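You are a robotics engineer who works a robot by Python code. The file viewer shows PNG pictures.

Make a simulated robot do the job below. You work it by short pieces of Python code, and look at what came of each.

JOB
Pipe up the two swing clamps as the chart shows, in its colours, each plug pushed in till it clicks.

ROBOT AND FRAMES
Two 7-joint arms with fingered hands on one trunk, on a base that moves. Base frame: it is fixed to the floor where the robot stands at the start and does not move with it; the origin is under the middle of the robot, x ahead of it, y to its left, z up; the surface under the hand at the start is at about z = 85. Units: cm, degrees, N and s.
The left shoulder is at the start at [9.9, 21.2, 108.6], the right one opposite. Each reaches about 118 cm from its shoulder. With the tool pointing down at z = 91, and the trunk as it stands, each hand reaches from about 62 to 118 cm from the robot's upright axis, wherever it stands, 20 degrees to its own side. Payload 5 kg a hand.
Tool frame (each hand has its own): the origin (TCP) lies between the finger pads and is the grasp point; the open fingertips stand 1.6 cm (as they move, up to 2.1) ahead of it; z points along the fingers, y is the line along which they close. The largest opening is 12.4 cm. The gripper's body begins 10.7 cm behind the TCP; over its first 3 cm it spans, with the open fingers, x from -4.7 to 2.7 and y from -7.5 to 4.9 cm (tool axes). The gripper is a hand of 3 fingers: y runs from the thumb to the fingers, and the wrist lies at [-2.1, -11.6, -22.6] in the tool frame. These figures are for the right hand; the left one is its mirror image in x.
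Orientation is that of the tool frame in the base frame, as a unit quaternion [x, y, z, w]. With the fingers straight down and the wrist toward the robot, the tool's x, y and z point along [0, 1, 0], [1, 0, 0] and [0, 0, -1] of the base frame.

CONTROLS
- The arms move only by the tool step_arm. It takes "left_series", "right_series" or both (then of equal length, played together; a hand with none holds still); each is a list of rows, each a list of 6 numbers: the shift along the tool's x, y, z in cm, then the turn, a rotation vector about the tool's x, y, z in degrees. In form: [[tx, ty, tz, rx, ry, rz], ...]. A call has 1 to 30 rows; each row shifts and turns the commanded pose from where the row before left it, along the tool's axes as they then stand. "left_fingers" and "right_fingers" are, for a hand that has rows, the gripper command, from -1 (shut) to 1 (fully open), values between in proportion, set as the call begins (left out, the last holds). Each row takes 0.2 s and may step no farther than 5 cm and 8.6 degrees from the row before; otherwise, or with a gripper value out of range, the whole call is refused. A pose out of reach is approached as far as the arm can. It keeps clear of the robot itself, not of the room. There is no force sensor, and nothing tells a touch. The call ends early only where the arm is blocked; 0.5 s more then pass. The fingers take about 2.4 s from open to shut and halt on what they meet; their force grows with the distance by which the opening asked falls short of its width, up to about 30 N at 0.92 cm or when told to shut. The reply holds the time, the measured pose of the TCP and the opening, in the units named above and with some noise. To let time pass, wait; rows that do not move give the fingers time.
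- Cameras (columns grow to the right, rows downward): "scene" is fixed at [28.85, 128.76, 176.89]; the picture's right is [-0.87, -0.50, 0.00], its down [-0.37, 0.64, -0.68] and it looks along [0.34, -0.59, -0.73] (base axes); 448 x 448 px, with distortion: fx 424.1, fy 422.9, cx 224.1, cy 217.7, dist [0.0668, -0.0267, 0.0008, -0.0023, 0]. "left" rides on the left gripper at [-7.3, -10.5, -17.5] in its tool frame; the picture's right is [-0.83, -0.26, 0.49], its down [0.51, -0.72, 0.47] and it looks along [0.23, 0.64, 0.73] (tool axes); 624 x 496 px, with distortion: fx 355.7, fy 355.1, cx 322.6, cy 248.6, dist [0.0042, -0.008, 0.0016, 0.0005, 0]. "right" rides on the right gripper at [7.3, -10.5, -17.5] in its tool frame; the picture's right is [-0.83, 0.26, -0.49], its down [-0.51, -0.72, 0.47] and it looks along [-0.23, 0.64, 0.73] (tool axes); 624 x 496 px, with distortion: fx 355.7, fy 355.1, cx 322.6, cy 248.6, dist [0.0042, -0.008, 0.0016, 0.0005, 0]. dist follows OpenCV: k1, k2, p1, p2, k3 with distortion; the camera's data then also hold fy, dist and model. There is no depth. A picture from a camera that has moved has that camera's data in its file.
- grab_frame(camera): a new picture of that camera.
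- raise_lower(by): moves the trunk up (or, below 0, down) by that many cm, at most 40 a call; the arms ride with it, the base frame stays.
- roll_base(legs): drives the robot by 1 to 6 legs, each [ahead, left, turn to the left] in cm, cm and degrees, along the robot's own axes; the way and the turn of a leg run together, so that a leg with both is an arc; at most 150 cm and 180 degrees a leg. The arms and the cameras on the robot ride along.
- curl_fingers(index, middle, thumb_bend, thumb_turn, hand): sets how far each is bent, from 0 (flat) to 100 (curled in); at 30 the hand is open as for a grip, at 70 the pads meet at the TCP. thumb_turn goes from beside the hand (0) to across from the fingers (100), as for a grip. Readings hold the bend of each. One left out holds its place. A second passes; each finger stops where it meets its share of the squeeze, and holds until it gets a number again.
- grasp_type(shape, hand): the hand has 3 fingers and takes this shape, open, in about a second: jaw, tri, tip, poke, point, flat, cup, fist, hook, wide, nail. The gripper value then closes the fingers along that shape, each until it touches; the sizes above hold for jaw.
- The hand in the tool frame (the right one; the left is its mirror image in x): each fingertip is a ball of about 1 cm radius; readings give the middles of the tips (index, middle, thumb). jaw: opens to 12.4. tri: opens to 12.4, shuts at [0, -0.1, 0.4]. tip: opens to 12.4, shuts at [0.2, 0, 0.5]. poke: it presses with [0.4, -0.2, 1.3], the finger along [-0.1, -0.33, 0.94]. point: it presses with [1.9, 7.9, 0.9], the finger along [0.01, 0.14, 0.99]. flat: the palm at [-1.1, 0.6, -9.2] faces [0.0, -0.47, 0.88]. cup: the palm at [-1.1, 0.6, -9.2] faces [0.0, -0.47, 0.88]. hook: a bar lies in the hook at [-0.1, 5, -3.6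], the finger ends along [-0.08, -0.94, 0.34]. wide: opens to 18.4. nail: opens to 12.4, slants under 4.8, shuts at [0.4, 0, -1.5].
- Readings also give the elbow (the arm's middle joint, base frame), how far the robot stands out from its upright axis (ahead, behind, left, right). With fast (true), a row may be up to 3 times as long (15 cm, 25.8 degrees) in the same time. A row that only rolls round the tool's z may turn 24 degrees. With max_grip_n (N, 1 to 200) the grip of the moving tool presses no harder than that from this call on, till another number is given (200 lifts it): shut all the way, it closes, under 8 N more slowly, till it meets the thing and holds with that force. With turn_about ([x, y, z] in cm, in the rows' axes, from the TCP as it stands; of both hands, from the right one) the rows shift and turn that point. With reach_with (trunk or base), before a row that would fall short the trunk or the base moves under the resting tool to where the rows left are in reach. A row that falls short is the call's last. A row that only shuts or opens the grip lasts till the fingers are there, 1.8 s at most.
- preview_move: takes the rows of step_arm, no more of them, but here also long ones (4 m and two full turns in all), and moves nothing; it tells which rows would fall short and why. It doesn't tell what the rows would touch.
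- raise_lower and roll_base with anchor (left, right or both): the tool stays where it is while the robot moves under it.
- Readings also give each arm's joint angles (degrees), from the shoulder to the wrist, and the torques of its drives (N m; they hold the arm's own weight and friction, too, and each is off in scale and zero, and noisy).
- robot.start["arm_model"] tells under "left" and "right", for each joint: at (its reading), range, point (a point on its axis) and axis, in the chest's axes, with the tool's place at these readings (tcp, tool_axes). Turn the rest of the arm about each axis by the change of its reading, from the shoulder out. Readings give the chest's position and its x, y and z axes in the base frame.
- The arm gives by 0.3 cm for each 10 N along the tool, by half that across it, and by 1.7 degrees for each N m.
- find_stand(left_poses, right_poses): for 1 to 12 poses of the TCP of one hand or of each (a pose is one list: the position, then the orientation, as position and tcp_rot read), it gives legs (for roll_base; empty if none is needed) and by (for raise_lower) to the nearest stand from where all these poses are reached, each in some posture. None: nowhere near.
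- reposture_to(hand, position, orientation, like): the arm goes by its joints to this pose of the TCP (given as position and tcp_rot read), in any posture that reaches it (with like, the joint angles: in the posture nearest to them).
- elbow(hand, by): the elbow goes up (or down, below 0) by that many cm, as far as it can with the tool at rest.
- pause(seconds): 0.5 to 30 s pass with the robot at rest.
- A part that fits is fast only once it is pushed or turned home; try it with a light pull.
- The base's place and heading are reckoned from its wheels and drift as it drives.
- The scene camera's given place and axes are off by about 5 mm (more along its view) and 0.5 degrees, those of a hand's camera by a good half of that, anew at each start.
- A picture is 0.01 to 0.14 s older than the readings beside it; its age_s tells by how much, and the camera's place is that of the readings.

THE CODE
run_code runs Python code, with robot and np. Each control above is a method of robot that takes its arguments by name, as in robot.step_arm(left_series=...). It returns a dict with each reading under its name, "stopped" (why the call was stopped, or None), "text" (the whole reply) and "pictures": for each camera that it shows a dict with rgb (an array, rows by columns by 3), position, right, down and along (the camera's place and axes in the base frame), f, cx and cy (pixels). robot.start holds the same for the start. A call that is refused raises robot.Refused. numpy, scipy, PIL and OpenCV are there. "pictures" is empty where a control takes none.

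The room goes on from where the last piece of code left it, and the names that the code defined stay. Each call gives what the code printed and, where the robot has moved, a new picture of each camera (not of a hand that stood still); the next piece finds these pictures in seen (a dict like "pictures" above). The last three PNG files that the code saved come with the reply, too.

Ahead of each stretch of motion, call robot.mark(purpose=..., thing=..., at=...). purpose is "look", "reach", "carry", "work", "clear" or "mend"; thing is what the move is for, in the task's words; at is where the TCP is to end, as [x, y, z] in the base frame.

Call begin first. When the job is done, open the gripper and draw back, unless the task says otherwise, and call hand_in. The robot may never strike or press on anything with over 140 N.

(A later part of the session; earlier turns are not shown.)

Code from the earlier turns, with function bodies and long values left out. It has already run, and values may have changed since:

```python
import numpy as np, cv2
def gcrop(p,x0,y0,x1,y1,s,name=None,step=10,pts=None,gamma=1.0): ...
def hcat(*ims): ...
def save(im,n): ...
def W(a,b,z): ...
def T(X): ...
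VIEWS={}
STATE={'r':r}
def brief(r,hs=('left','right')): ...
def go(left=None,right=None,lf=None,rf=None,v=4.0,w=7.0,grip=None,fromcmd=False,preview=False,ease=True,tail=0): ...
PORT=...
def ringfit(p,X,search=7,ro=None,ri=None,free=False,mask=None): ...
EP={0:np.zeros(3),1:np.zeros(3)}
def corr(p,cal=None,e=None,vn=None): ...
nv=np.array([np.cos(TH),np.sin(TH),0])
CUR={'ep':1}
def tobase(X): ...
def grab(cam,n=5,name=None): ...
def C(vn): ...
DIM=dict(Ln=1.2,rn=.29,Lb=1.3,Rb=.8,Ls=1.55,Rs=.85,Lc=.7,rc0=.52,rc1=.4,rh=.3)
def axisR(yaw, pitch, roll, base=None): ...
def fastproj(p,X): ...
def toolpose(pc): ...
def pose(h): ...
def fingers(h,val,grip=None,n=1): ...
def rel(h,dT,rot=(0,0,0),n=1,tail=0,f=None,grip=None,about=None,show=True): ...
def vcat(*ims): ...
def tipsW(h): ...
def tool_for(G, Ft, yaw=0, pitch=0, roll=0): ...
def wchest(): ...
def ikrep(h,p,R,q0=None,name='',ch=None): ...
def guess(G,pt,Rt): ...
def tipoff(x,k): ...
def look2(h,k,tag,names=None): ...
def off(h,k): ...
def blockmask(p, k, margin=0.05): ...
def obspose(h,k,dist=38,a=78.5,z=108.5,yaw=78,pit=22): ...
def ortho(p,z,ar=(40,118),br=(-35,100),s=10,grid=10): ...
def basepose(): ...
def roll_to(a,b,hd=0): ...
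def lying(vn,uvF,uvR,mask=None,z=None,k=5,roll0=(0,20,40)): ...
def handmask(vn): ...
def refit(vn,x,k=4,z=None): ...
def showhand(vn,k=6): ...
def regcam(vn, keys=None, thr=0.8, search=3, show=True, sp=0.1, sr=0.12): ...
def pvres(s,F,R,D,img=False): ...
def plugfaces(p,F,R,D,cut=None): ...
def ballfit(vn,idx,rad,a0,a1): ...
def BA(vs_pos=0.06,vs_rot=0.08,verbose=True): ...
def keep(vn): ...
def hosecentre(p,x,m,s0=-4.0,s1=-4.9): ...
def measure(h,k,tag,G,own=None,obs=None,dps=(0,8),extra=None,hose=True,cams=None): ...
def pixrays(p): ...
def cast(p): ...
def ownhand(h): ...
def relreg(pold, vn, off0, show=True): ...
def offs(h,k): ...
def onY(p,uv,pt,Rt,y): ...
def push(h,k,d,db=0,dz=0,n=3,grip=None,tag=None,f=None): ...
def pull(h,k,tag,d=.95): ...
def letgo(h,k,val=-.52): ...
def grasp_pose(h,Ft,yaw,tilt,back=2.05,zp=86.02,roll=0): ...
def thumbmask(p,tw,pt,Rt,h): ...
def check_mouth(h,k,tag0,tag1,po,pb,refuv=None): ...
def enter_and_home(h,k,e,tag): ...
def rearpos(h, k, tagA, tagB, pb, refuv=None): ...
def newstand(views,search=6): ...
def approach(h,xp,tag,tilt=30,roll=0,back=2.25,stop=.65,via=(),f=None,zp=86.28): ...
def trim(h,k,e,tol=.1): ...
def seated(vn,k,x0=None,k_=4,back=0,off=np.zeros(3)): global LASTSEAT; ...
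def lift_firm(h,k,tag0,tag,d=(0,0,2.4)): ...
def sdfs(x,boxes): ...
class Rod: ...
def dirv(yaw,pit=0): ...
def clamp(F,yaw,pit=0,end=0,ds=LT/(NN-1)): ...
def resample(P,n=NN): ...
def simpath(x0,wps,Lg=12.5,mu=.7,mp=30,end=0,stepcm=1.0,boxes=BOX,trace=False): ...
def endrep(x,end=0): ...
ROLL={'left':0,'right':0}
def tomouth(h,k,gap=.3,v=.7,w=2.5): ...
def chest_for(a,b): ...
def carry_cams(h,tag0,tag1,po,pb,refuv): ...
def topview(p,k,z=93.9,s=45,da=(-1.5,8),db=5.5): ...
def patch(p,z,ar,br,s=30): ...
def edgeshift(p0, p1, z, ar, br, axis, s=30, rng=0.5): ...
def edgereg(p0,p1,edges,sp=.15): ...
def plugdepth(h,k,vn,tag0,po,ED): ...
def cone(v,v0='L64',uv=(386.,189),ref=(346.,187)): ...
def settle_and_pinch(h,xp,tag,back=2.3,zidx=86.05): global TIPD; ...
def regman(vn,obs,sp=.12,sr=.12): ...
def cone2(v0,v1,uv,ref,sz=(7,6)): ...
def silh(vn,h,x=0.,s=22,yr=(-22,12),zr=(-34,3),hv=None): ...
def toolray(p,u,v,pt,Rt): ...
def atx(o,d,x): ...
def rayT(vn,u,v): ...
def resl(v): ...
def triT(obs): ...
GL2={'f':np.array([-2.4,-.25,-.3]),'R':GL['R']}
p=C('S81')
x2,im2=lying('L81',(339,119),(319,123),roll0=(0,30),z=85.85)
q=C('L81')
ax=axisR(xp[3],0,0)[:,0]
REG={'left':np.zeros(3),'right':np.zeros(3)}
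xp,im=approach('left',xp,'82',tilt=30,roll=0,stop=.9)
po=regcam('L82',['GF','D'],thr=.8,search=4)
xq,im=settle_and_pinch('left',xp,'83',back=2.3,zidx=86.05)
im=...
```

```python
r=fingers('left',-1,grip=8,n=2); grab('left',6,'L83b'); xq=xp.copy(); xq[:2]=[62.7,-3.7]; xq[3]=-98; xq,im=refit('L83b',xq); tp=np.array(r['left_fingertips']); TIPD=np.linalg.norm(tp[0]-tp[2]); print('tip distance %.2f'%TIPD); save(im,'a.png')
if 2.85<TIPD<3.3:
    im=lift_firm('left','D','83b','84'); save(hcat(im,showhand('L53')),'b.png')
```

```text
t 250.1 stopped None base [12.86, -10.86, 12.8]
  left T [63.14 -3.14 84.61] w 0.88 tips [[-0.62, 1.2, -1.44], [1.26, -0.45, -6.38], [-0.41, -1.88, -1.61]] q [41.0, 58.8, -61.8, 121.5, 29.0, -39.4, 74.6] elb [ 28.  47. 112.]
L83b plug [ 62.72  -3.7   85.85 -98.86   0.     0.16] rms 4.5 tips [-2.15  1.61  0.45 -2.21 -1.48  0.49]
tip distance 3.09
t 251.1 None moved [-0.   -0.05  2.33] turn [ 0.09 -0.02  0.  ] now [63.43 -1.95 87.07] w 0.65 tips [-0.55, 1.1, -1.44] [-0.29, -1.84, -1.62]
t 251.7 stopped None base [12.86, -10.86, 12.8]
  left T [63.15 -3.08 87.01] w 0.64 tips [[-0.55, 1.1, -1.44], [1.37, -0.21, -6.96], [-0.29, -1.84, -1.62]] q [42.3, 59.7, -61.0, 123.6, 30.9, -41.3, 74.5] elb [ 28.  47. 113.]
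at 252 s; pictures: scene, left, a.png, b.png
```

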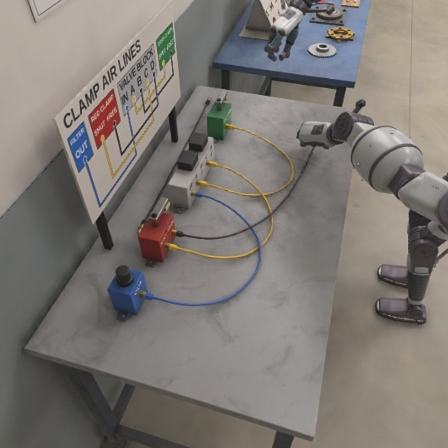

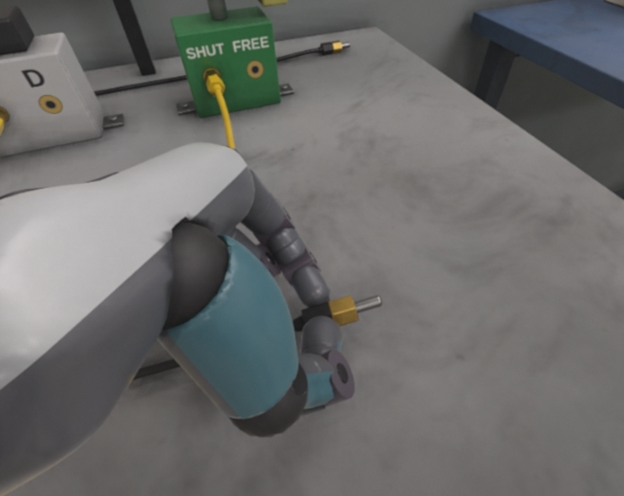

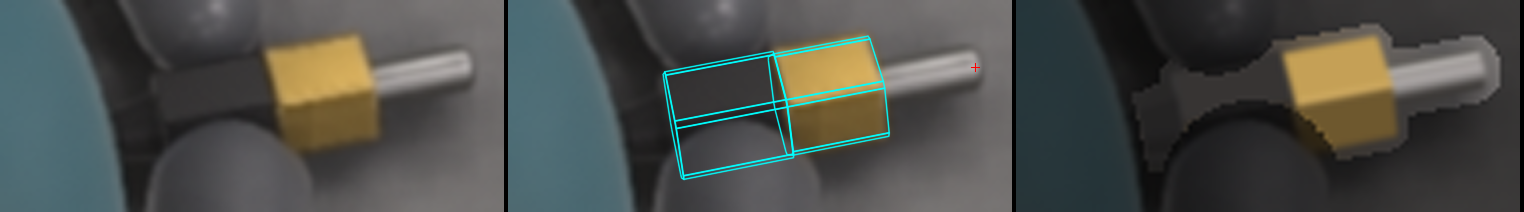

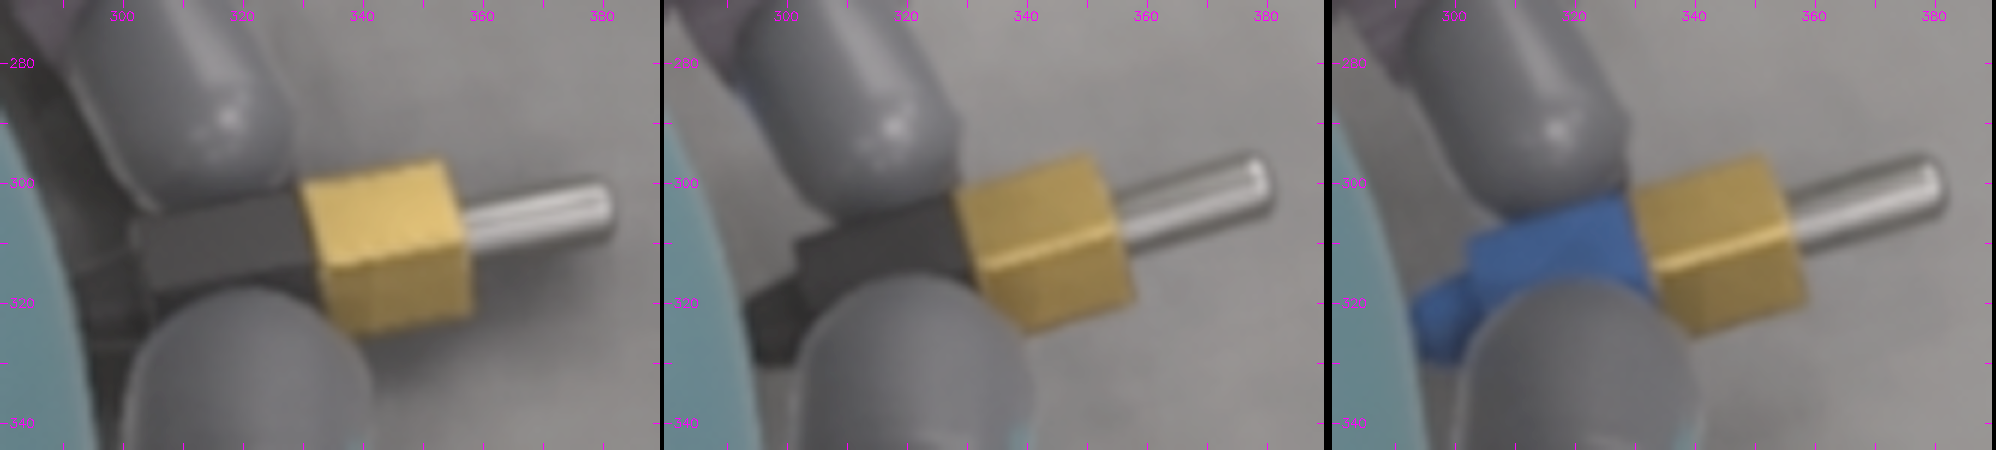

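```python
G=GL2; ROLL['left']=4; REG['left']=W(-.05,.15,0); X=T(PORT['D']-REG['left'])
wl=[tool_for(G,(64.5,-2,94),-88,10),tool_for(G,(72,4,98),-60,0,0),tool_for(G,(81,11.5,96.5),-25,0,2),tool_for(G,(86.5,14.8,92),-4,0,4),tool_for(G,(X[0]-4.5,X[1],X[2]),0,0,4)]
wr=[obspose('right','D',dist=41,a=79,yaw=76)]
print(T(wr[0][0]))
q=None
for p,R in wl: q=ikrep('left',p,R,q)
rr=go(left=wl,right=wr,v=3.5,preview=True)
```

```text
[ 90.02 -11.45  96.21]
 [ 42.  58. -53. 130.  29. -61.  77.] err 0.0 marg 14 elbow [ 29.  47. 112.] wrist [ 53.  10. 113.]
 [ 68.  56. -73. 127.  29. -87. 103.] err 0.0 marg 17 elbow [ 38.  46. 119.] wrist [ 58.   6. 119.]
 [  83.   49.  -88.  112.   36. -100.  131.] err 0.0 marg 15 elbow [ 45.  42. 124.] wrist [ 68.   4. 117.]
 [  87.   40.  -96.   94.   44. -103.  147.] err 0.0 marg 12 elbow [ 50.  36. 124.] wrist [ 77.   3. 112.]
 [  84.   36.  -93.   85.   42. -102.  146.] err 0.0 marg 13 elbow [ 52.  33. 122.] wrist [ 81.   3. 109.]
18 rows every row is in reach
left fingertips at the last pose, as now bent (base frame): [[81.6, 35.9, 90.2], [79.1, 33.5, 95.2], [82.0, 33.0, 90.1]]
right fingertips at the last pose, as now bent (base frame): [[89.8, 10.5, 98.4], [91.5, 6.4, 101.4], [90.0, 6.2, 96.9]]
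at 252 s; pictures: scene
```

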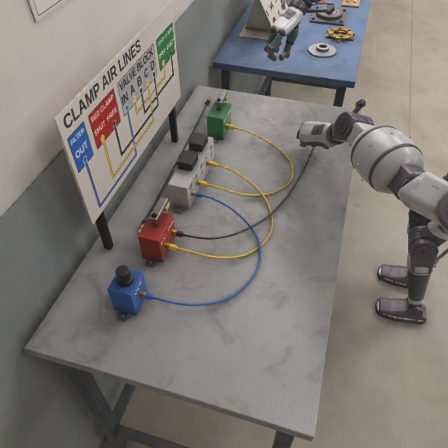

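```python
robot.mark(purpose='carry',thing='black plug to port D',at=tobase(wl[-1][0]))
r=go(left=wl,right=wr,v=3.5,tail=3); brief(r)
im=look2('left','D','85'); save(im,'a.png')
po=regcam('L85',['D','B'],thr=.7,search=5); pb=regcam('R85',['D','B'],thr=.7,search=4)
G,x,im=measure('left','D','85',G,cams=(po,pb)); save(im,'b.png'); print(G,REG,offs('left','D'))
save(hcat(topview(po,'D',da=(-1.5,8),db=9,s=35),np.clip(patch(po,85.45,(94,101),(5,13),48),0,255).astype(np.uint8)),'c.png')
```

```text
left 21 rows; off [-0.13  0.11 -0.14] [-0.18  0.07 -0.05]
right 21 rows; off [0.22 0.01 0.19] [-0.07 -0.15 -0.06]
t 256.0 stopped None base [12.86, -10.86, 12.8]
  left T [87.4  14.33 88.47] w 0.49 tips [[-0.55, 1.1, -1.44], [1.35, -0.26, -7.14], [-0.39, -1.68, -1.57]] q [59.6, 30.2, -53.3, 85.4, 12.0, -112.4, 124.4] elb [ 45.  28. 107.]
  right T [ 89.82 -12.68  96.27] w 2.45 tips [[0.32, 2.2, -1.39], [-1.22, -0.43, -5.7], [0.24, -2.23, -1.56]] q [82.9, 32.2, -83.2, 73.8, 124.9, -39.0, -62.8] elb [ 52. -58. 121.]
L85 ports [('D', np.float64(0.85))] shift [6.64 2.99] left 0.10 [-0.28  0.21  0.07  0.06  0.04  0.03]
R85 no ports
   [89.43 15.94 89.01  2.51 -4.47  1.98] obs rms 4.2 du 2.52 hose -0.01 TIP OFF [-3.47  0.5  -0.57] tips [-1.92  1.2   1.08 -2.21 -1.57  0.97]
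   [89.43 15.92 89.04  2.45 -4.26  2.14] obs rms 5.9 du 2.32 hose 0.06 TIP OFF [-3.46  0.48 -0.53] tips [-1.91  1.22  1.06 -2.2  -1.55  0.94]
{'f': array([-2.16, -0.12,  0.03]), 'R': array([[-0.96,  0.05, -0.28],
       [ 0.04,  1.  ,  0.03],
       [ 0.28,  0.02, -0.96]])} {'left': array([-0.3 ,  0.23,  0.09]), 'right': array([0., 0., 0.])} [-3.46  0.47 -0.53]
at 256 s; pictures: scene, right, left, a.png, b.png, c.png
```

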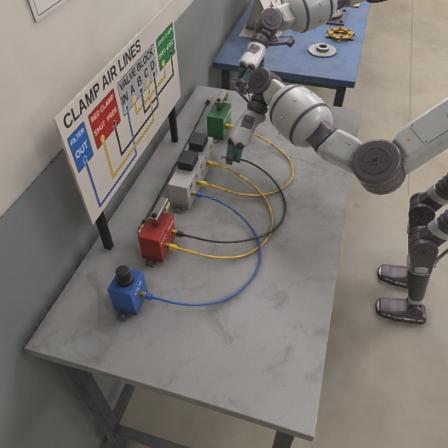

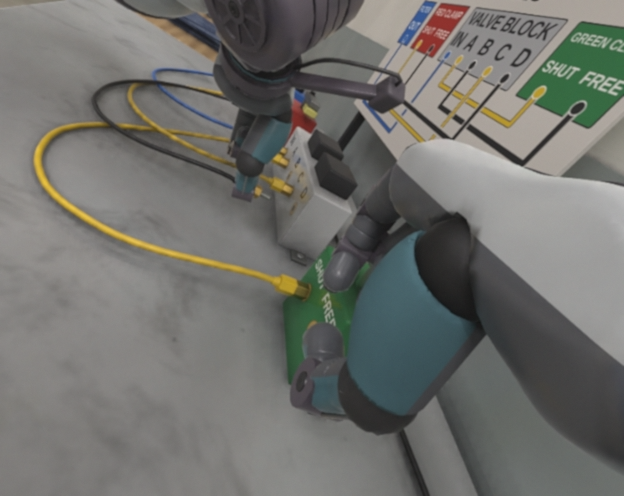

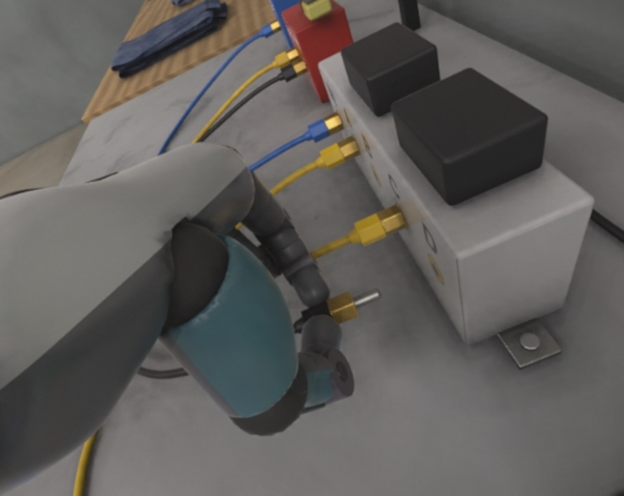

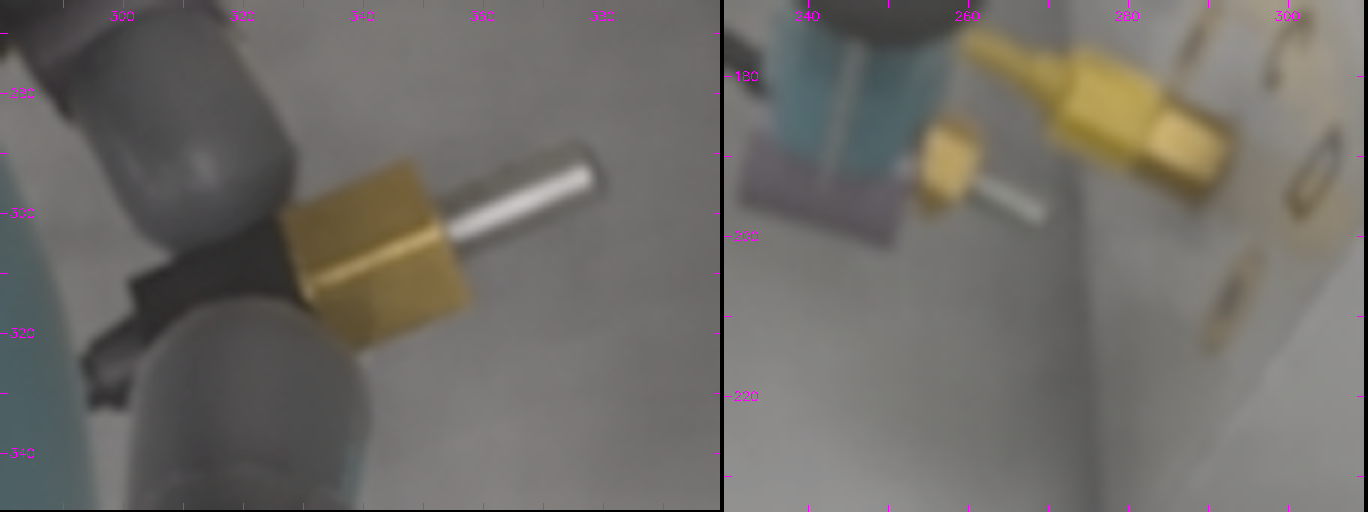

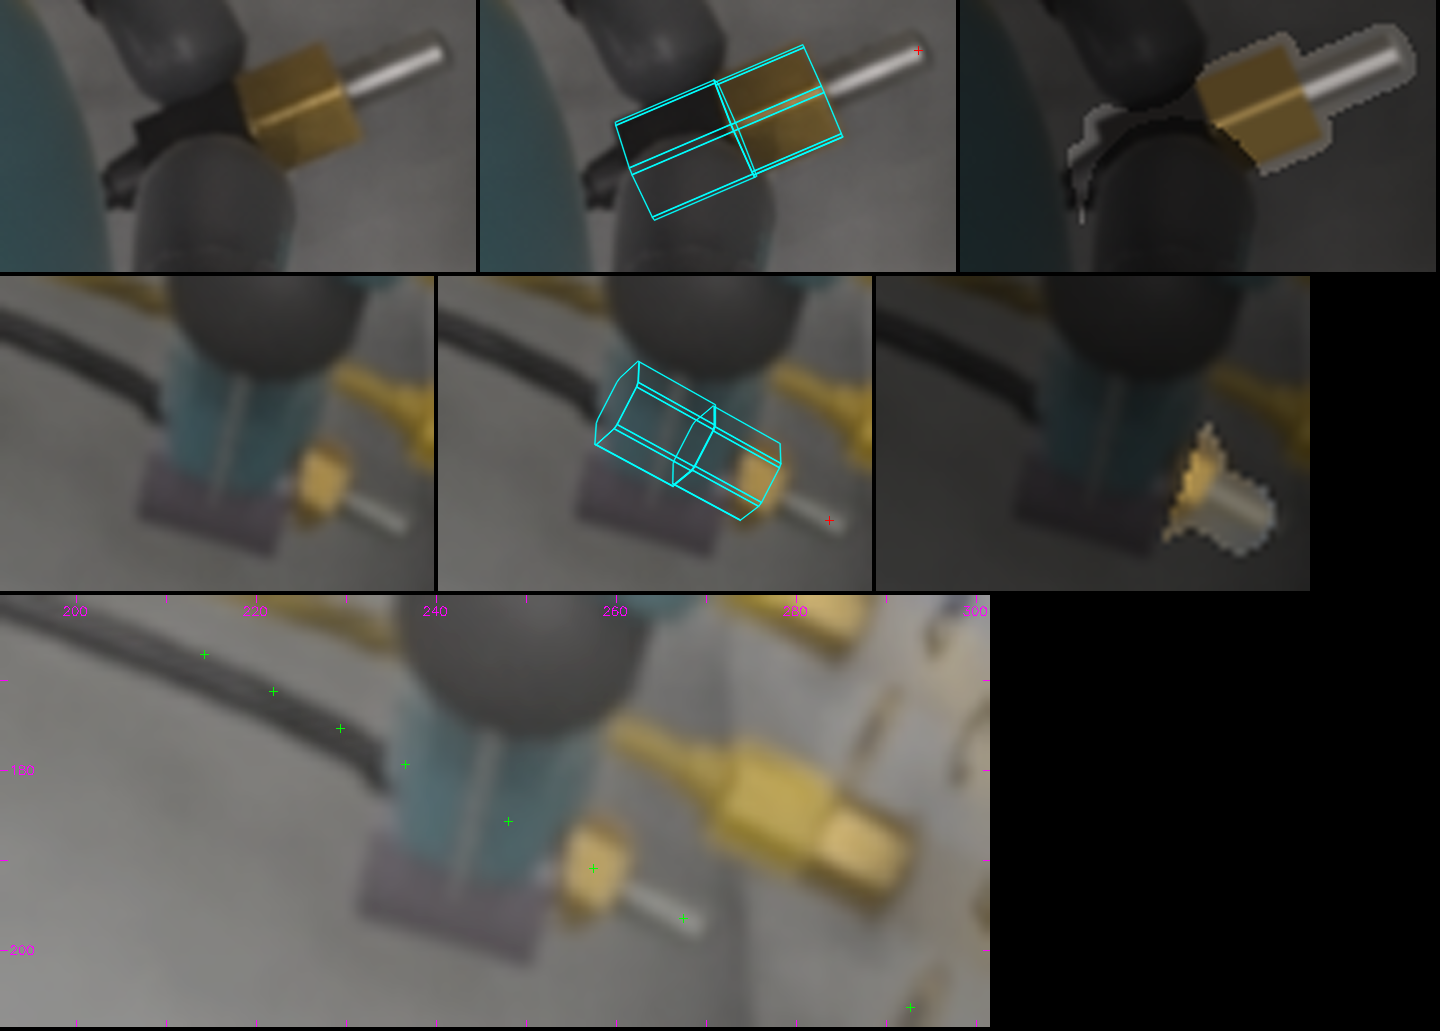

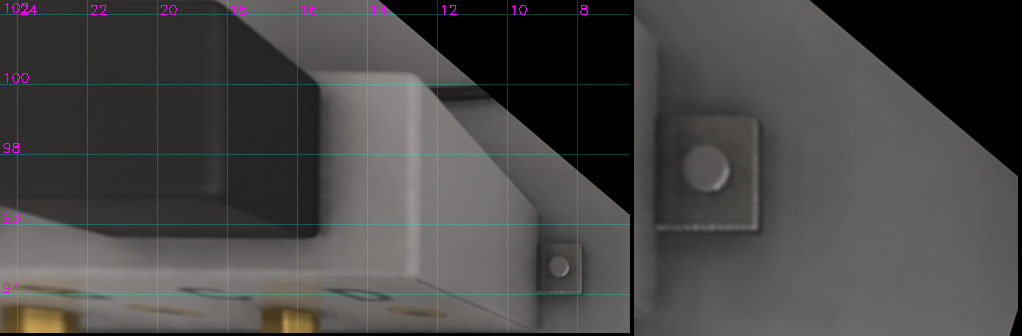

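```python
q=corr(VIEWS['R85']); ims=[]
for k in ('D','B'):
    u=fastproj(q,PORT[k]); print(k,u,ringfit(q,PORT[k],4,ro=.98,ri=.36))
    c=gcrop(q,u[0]-12,u[1]-12,u[0]+12,u[1]+12,22,step=2,pts=u); ims.append(np.clip((c.astype(float)-90)*2.6+70,0,255).astype(np.uint8))
u=fastproj(po,PORT['D']); c=gcrop(po,u[0]-20,u[1]-20,u[0]+20,u[1]+20,13,step=5,pts=u); ims.append(np.clip((c.astype(float)-90)*2.6+70,0,255).astype(np.uint8))
save(hcat(*ims),'a.png')
```

```text
D [290.3  206.36] None
B [285.77 174.77] (array([288.75, 168.16]), np.float64(0.27779566707196424), array([-474.94]))
at 256 s; pictures: a.png
```

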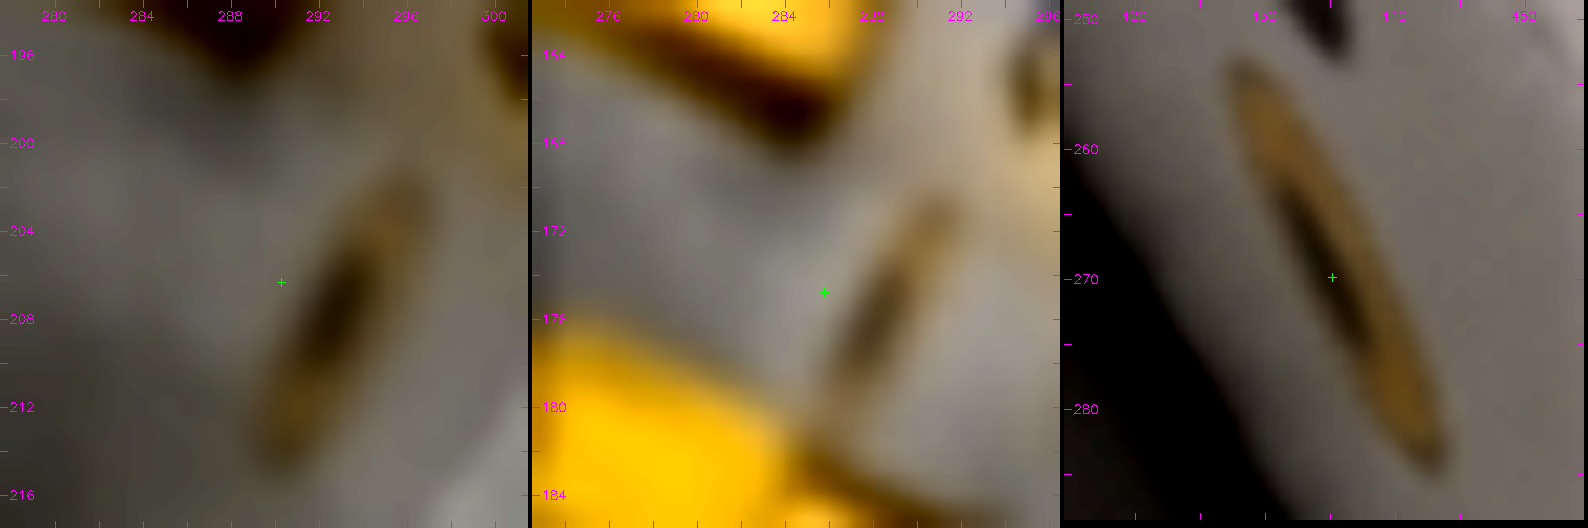

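```python
pb=regman('R85',{'D':(292.8,208.0),'B':(288.2,176.0)},sp=.2)
G,x,im=measure('left','D','85',GL2,cams=(po,pb)); save(im,'b.png'); print(G,REG,offs('left','D'))
```

```text
R85 manual [-0.26  0.19 -0.  ] [-0.07  0.02  0.11]
   [89.48 15.83 89.18  1.09 -2.46  2.04] obs rms 2.6 du 0.02 hose -0.04 TIP OFF [-3.41  0.34 -0.35] tips [-1.94  1.27  0.97 -2.17 -1.51  0.87]
   [89.48 15.82 89.19  1.07 -2.44  2.03] obs rms 2.5 du 0.12 hose -0.00 TIP OFF [-3.41  0.34 -0.34] tips [-1.94  1.28  0.97 -2.17 -1.5   0.86]
{'f': array([-2.24, -0.21, -0.11]), 'R': array([[-0.97,  0.02, -0.24],
       [ 0.02,  1.  ,  0.03],
       [ 0.25,  0.03, -0.97]])} {'left': array([-0.3 ,  0.23,  0.09]), 'right': array([0., 0., 0.])} [-3.41  0.34 -0.34]
at 256 s; pictures: b.png
```

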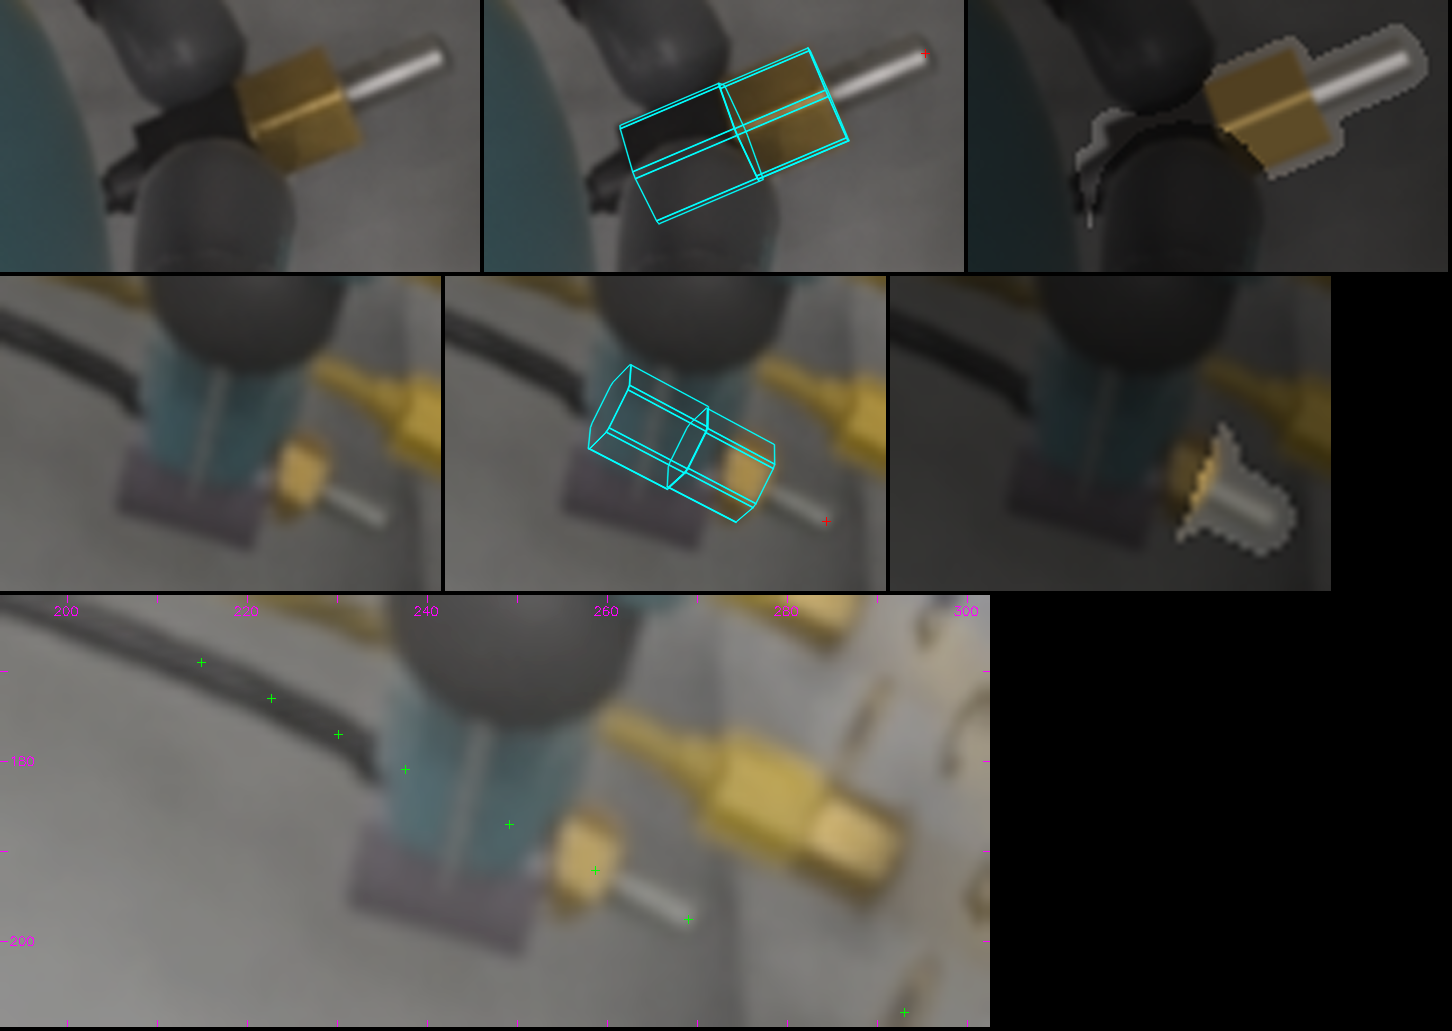

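```python
EDD=[(93.9,(95,99.5),(11.7,13.6),'b'),(93.9,(96,99.3),(14.5,16.3),'b'),(93.9,(94.85,96.4),(16,20),'a'),(85.4,(96.5,98.2),(9.4,11.2),'b'),(85.4,(95.4,97.0),(10.6,11.8),'a')]
r=tomouth('left','D',v=.8,gap=.35); im0=look2('left','D','86')
e,im=check_mouth('left','D','85','86',po,pb,refuv=(303,193)); print(e); save(im,'a.png')
pn,pbs=carry_cams('left','85','86',po,pb,(303,193)); pn2=edgereg(po,pn,EDD,sp=.15); print('by edges',tipoff(guess(G,*toolpose(pn2)),'D'))
save(hcat(topview(po,'D',da=(-1.5,8),db=9,s=35),topview(pn2,'D',da=(-1.5,8),db=9,s=35)),'b.png')
```

```text
left 9 rows; off [0.12 0.06 0.09] [-0.28 -0.07  0.09]
predicted tip off [-0.23  0.07  0.09] [61.5, 28.8, -54.2, 81.1, 11.0, -108.2, 124.2] [38.88, 6.38, 11.1, 9.61, -1.73, -0.1, 0.33]
read pose: tip off [-0.23  0.07  0.09] angles [ 0.12 -0.02] | side view px [-0.12  0.71] ref [-0.1  -0.77] -> extra dz -0.09 (or db -0.19)
[-0.23  0.07 -0.01]
edge shifts [-0.05 -0.05 -0.11 -0.07 -0.04] camera change [ 0.08  0.07 -0.01] left [ 0.01  0.   -0.04 -0.01  0.03]
by edges [-0.15  0.13  0.07]
at 258 s; pictures: scene, left, a.png, b.png
```

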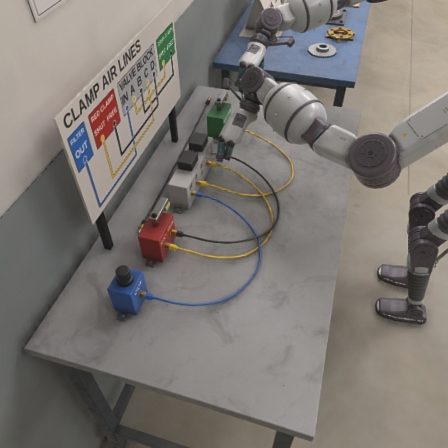

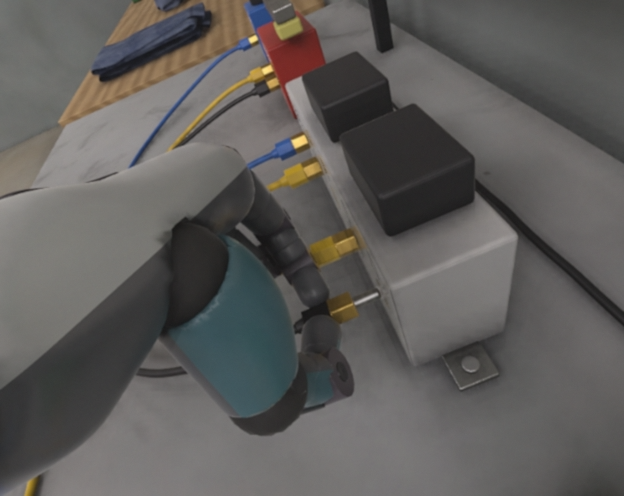

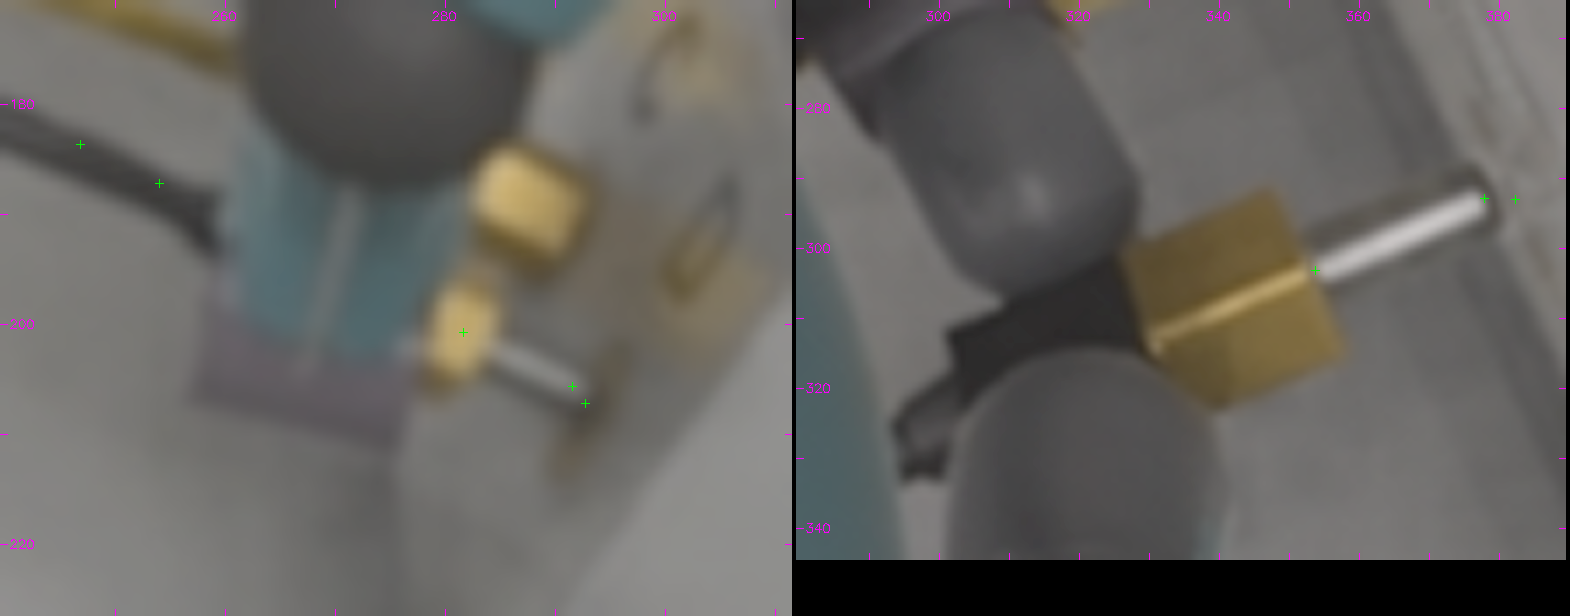

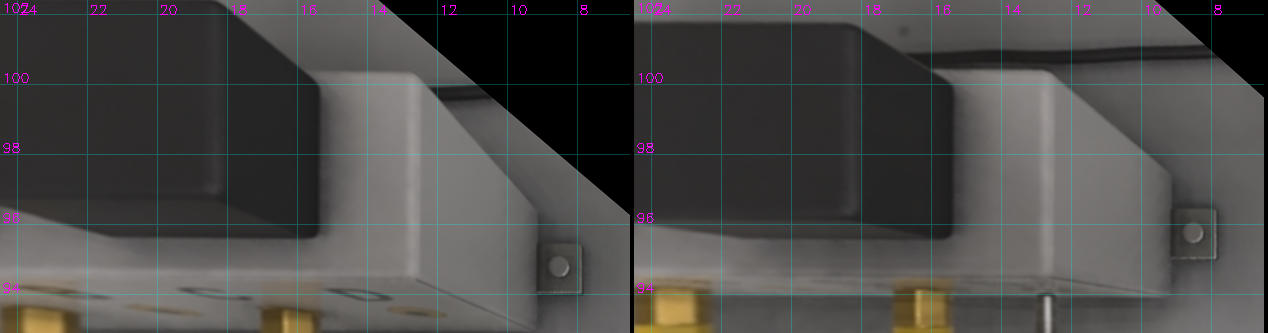

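```python
r=rel('left',(0,-.19,0),tail=2); im0=look2('left','D','87')
e,im=check_mouth('left','D','85','87',po,pb,refuv=(303,193)); save(im,'a.png')
pn,pbs=carry_cams('left','85','87',po,pb,(303,193)); pn2=edgereg(po,pn,EDD,sp=.15); e2=tipoff(guess(G,*toolpose(pn2)),'D'); print('by edges',e2)
def blend(e,e2,s):
    # own view fixes b+.65*s*z, side view z+.47*s*b (s=+1 left hand, -1 right hand); weak pull to the edge estimate
    A=np.array([[1,.65*s],[.47*s,1],[0,.45]]); y=np.array([e2[1]+.65*s*e2[2],e[2]+.47*s*e[1],.45*e2[2]]); v=np.linalg.lstsq(A,y,rcond=None)[0]; return np.array([e2[0],*v])
eb=blend(e,e2,1); print(eb)
```

```text
t 258.6 None moved [-0.02 -0.3  -0.01] turn [0.03 0.1  0.06] now [90.74 15.27 88.82] w 0.54 tips [-0.55, 1.1, -1.44] [-0.44, -1.89, -1.62]
read pose: tip off [-0.25 -0.22  0.07] angles [ 0.19 -0.12] | side view px [ 0.16 -0.45] ref [-0.2  -0.79] -> extra dz 0.06 (or db 0.13)
edge shifts [-0.19 -0.21 -0.1  -0.17 -0.04] camera change [0.06 0.13 0.08] left [ 0.   -0.   -0.03 -0.01  0.03]
by edges [-0.19 -0.09  0.15]
[-0.19 -0.05  0.08]
at 259 s; pictures: scene, a.png
```

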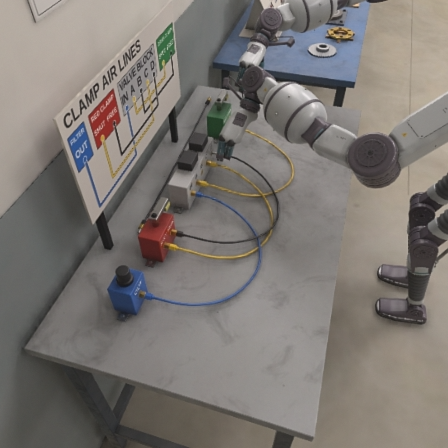

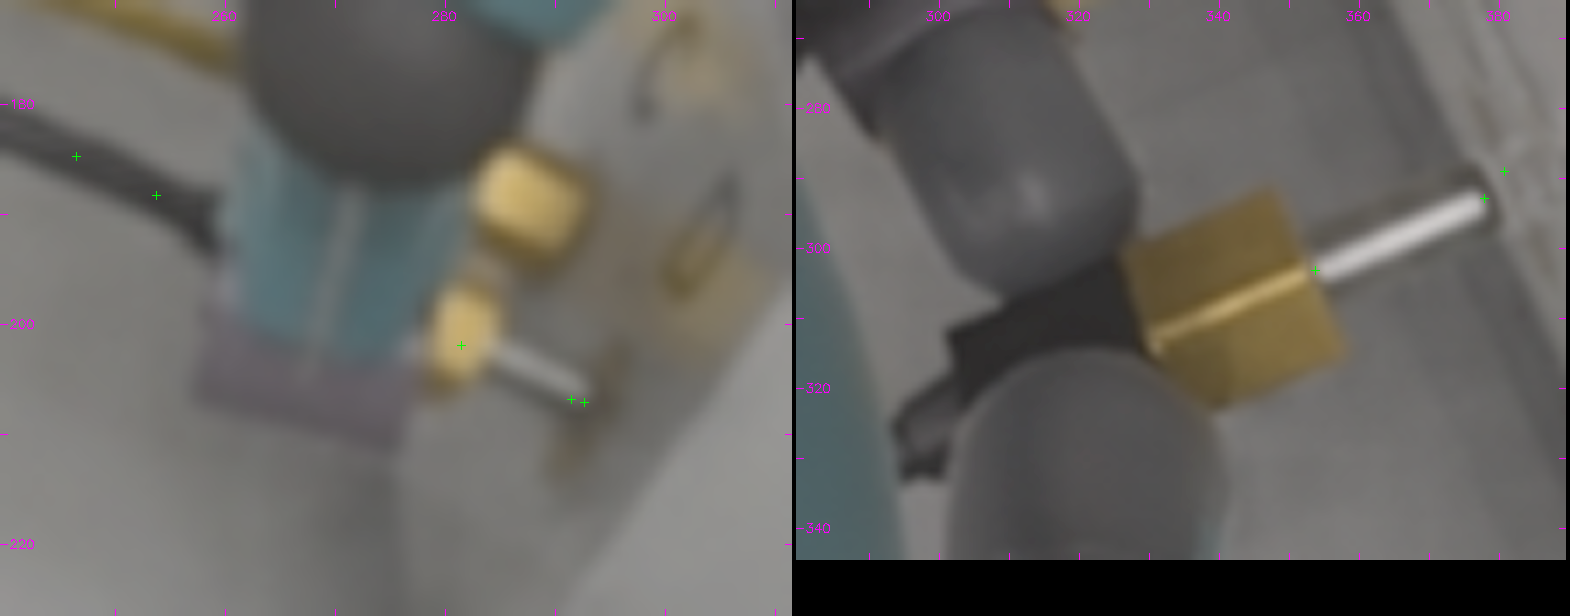

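```python
def enter_and_home(h,k,e,tag,over=.88):
    t0=STATE['r'][h+'_joint torques'][5]
    im=push(h,k,-e[0]+.6,-e[1],-e[2],n=3,tag=tag+'a')
    x,_=LASTSEAT; X=T(PORT[k]); slip=offs(h,k)[0]-(x[0]-X[0]+DIM['Ln']); dt=STATE['r'][h+'_joint torques'][5]-t0
    print('depth %.2f slip %.2f wrist torque change %.2f'%(x[0]-X[0]+DIM['Ln'],slip,dt))
    if slip>.2 or abs(dt)>1.3: print('NOT ENTERED?'); return im
    im2=push(h,k,X[0]-x[0]+over,0,0,n=8,grip=200,tag=tag); return vcat(im,im2)
REG['left']=REG['left']+W(.06,.1,.03)
im=enter_and_home('left','D',np.array([-.19,0,.04]),'88'); save(im,'a.png')
```

```text
t 259.7 None moved [0.57 0.03 0.  ] turn [ 0.   -0.14 -0.06] now [91.31 15.3  88.82] w 0.49 tips [-0.55, 1.1, -1.44] [-0.21, -1.66, -1.61]
  by hand pose [ 0.38 -0.1   0.12] torques [42.57, 4.89, 12.26, 9.2, -2.49, 1.47, 0.42]
   L88a F - port [-1.63 -0.11  0.13] angles [-0.03  0.09  1.86] rms 4.5 tips [-1.45  1.28  0.94 -1.86 -1.47  0.85]
depth -0.11 slip 0.50 wrist torque change 1.69
NOT ENTERED?
at 260 s; pictures: scene, left, a.png
```

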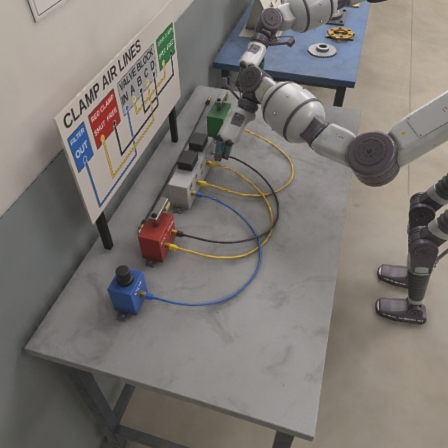

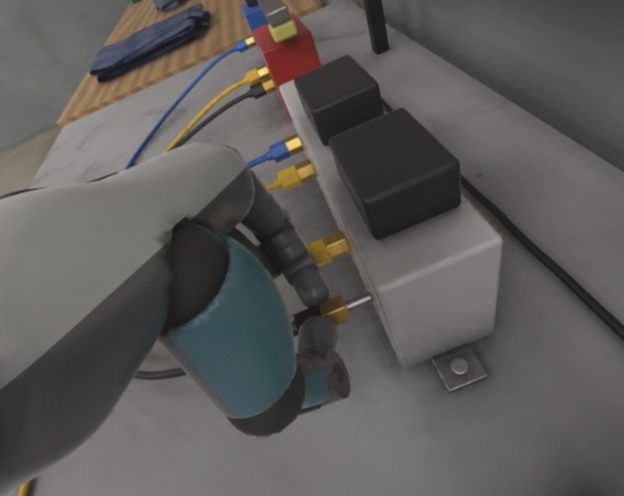

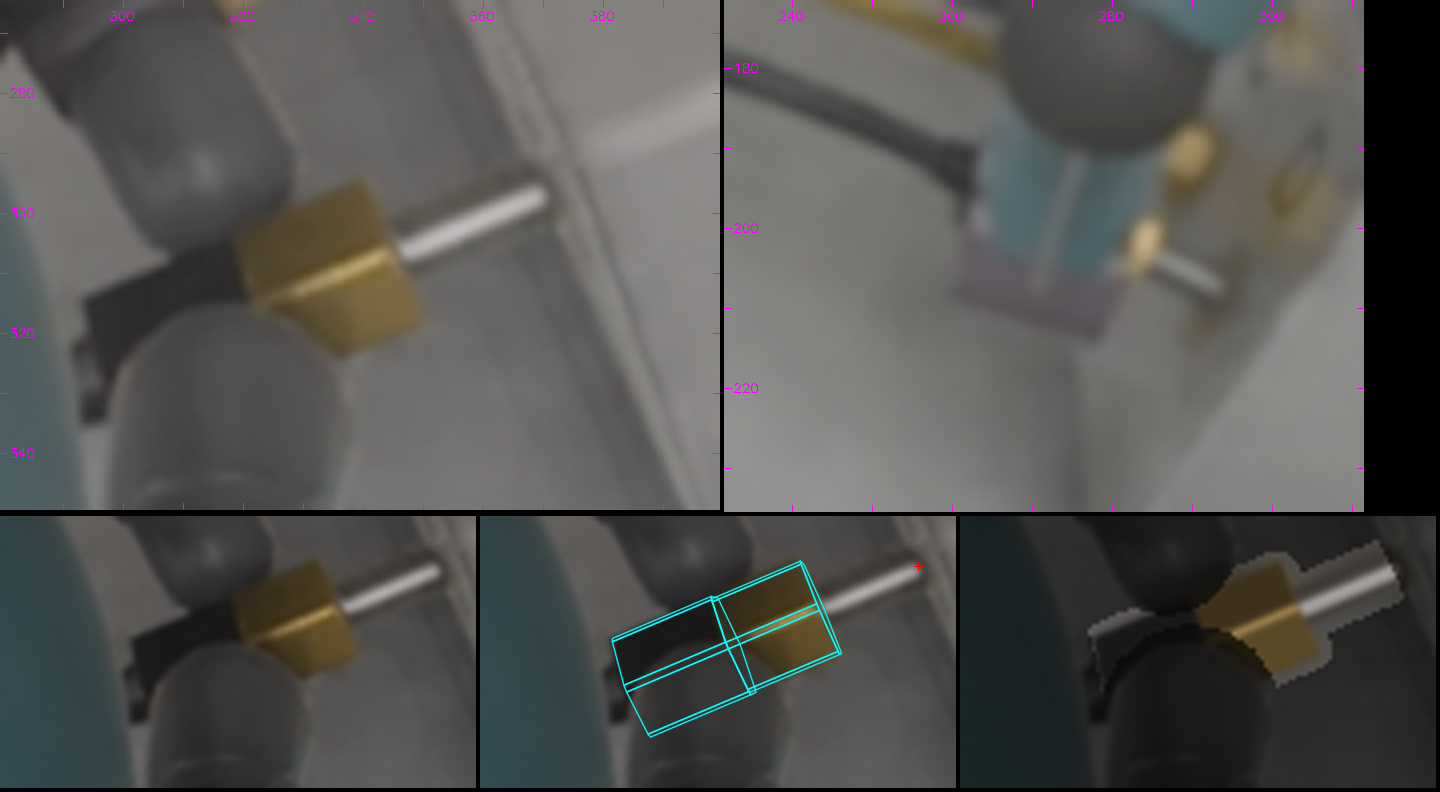

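```python
def enh(c,lo=90,g=2.6): return np.clip((c.astype(float)-lo)*g+70,0,255).astype(np.uint8)
ims=[]; ims2=[]
for t in ('85','87','88a'):
    pn,pbs=carry_cams('left','85',t,po,pb,(303,193))
    u=fastproj(pbs,PORT['D']); ims.append(enh(gcrop(pbs,u[0]-14,u[1]-12,u[0]+10,u[1]+12,20,step=2,pts=fastproj(pbs,np.array([PORT['D'],PORT['D']-.75*nv,PORT['D']-1.4*nv])))))
    pn2=edgereg(po,pn,EDD,sp=.15) if t!='85' else po
    u=fastproj(pn2,PORT['D']); ims2.append(enh(gcrop(pn2,u[0]-28,u[1]-20,u[0]+12,u[1]+20,12,step=5,pts=fastproj(pn2,np.array([PORT['D'],PORT['D']-.75*nv,PORT['D']-1.4*nv]))),80,2.2))
save(vcat(hcat(*ims),hcat(*ims2)),'a.png')
print([ (k,VIEWS['L88a']['r'][k]) for k in ('left_bend','left_fingertips')],VIEWS['L87']['r']['left_joint torques'],VIEWS['L88a']['r']['left_joint torques'])
```

```text
edge shifts [-0.19 -0.21 -0.1  -0.17 -0.04] camera change [0.06 0.13 0.08] left [ 0.   -0.   -0.03 -0.01  0.03]
edge shifts [-0.21 -0.21 -0.19 -0.2  -0.1 ] camera change [0.14 0.18 0.04] left [ 0.    0.   -0.05 -0.01  0.04]
[('left_bend', [74.0, 100.0, 50.0, 100.0]), ('left_fingertips', [[-0.55, 1.1, -1.44], [1.35, -0.26, -7.14], [-0.21, -1.66, -1.61]])] [39.65, 5.93, 11.49, 9.13, -1.63, -0.22, 0.31] [42.57, 4.89, 12.26, 9.2, -2.49, 1.47, 0.42]
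at 260 s; pictures: a.png
```

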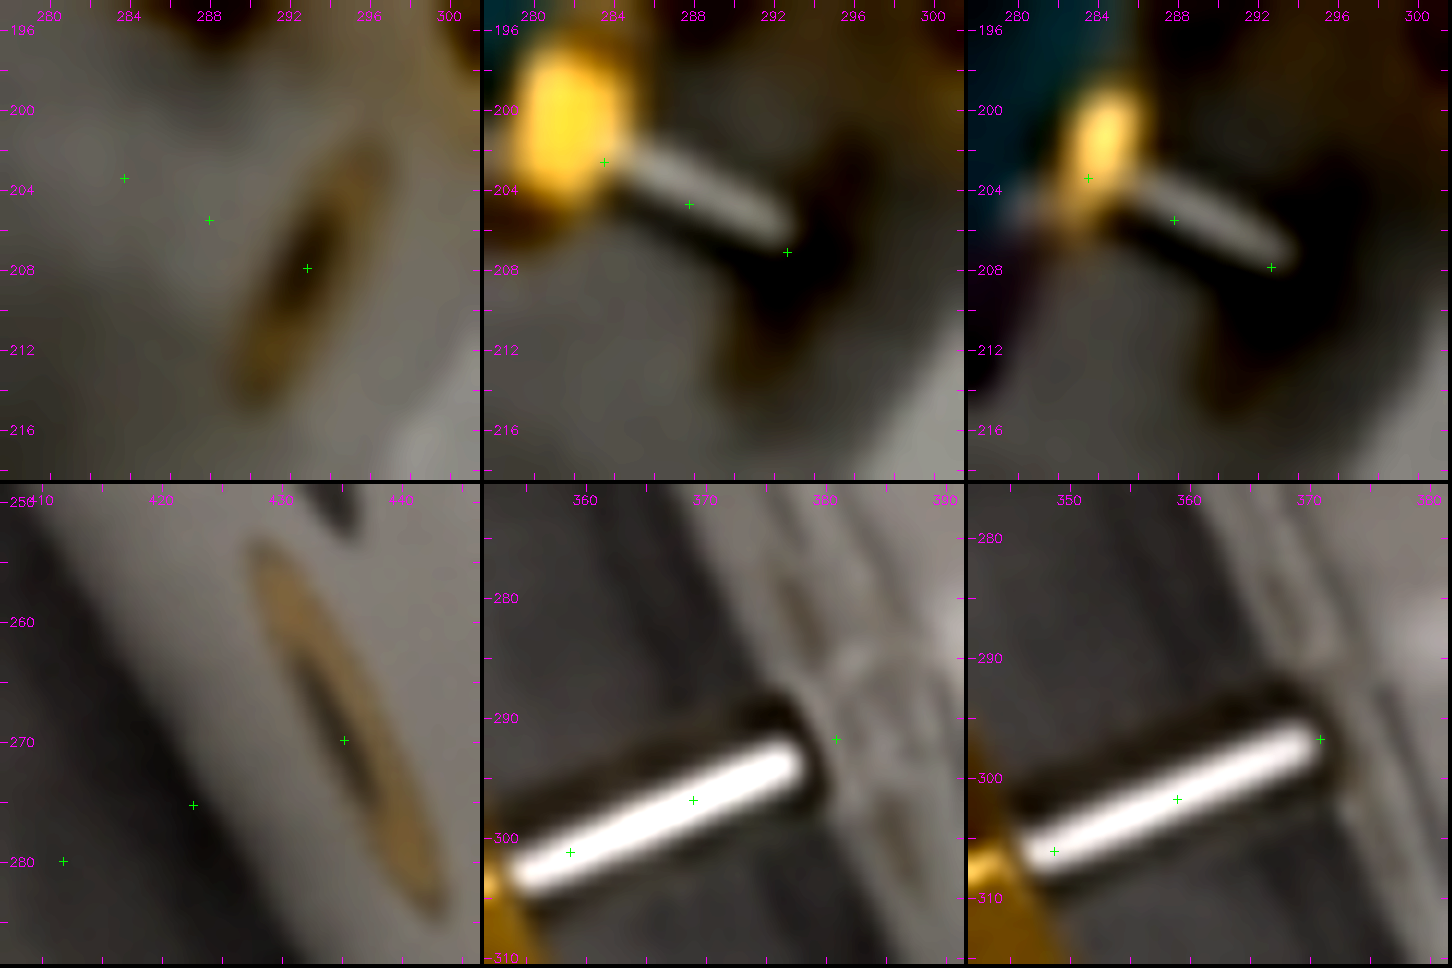

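```python
robot.mark(purpose='mend',thing='ease the black plug off the rim of port D and line it up',at=tobase(pose('left')[0]-.4*nv))
r=rel('left',(-.55,.09,-.12),n=2,tail=2); print(r['left_joint torques']); im0=look2('left','D','89')
pn,pbs=carry_cams('left','85','89',po,pb,(303,193)); pn2=edgereg(po,pn,EDD,sp=.15)
mm=np.ones((496,624),bool); mm[:,290:]=False
G2,x,im=measure('left','D','89',G,cams=(pn2,pbs),extra=(blockmask(pn2,'D',.1),mm)); save(im,'b.png')
u=fastproj(pbs,PORT['D']); a1=enh(gcrop(pbs,u[0]-16,u[1]-12,u[0]+8,u[1]+12,20,step=2,pts=fastproj(pbs,np.array([PORT['D'],PORT['D']-.75*nv,PORT['D']-1.4*nv]))),70,2.2)
u=fastproj(pn2,PORT['D']); a2=enh(gcrop(pn2,u[0]-28,u[1]-20,u[0]+12,u[1]+20,12,step=5,pts=fastproj(pn2,np.array([PORT['D'],PORT['D']-.75*nv,PORT['D']-1.4*nv]))),70,2.)
save(hcat(a1,a2),'a.png')
```

```text
t 260.6 None moved [-0.35  0.2  -0.08] turn [0.12 0.01 0.02] now [90.96 15.5  88.74] w 0.48 tips [-0.55, 1.1, -1.44] [-0.34, -1.85, -1.57]
[39.35, 6.08, 11.25, 9.42, -1.59, -0.17, 0.19]
edge shifts [ 0.02  0.02 -0.2   0.03 -0.12] camera change [ 0.15 -0.03  0.02] left [-0.    0.   -0.04 -0.    0.04]
   [92.64 15.57 89.35  0.53  1.8   3.26] obs rms 4.1 du -0.10 hose 0.10 TIP OFF [-0.25  0.07 -0.06] tips [-1.52  1.19  1.15 -1.83 -1.76  1.03]
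   [92.64 15.57 89.36  0.4   1.99  3.27] obs rms 3.8 du -0.10 hose 0.04 TIP OFF [-0.25  0.06 -0.05] tips [-1.52  1.19  1.15 -1.82 -1.76  1.03]
at 261 s; pictures: scene, left, b.png, a.png
```

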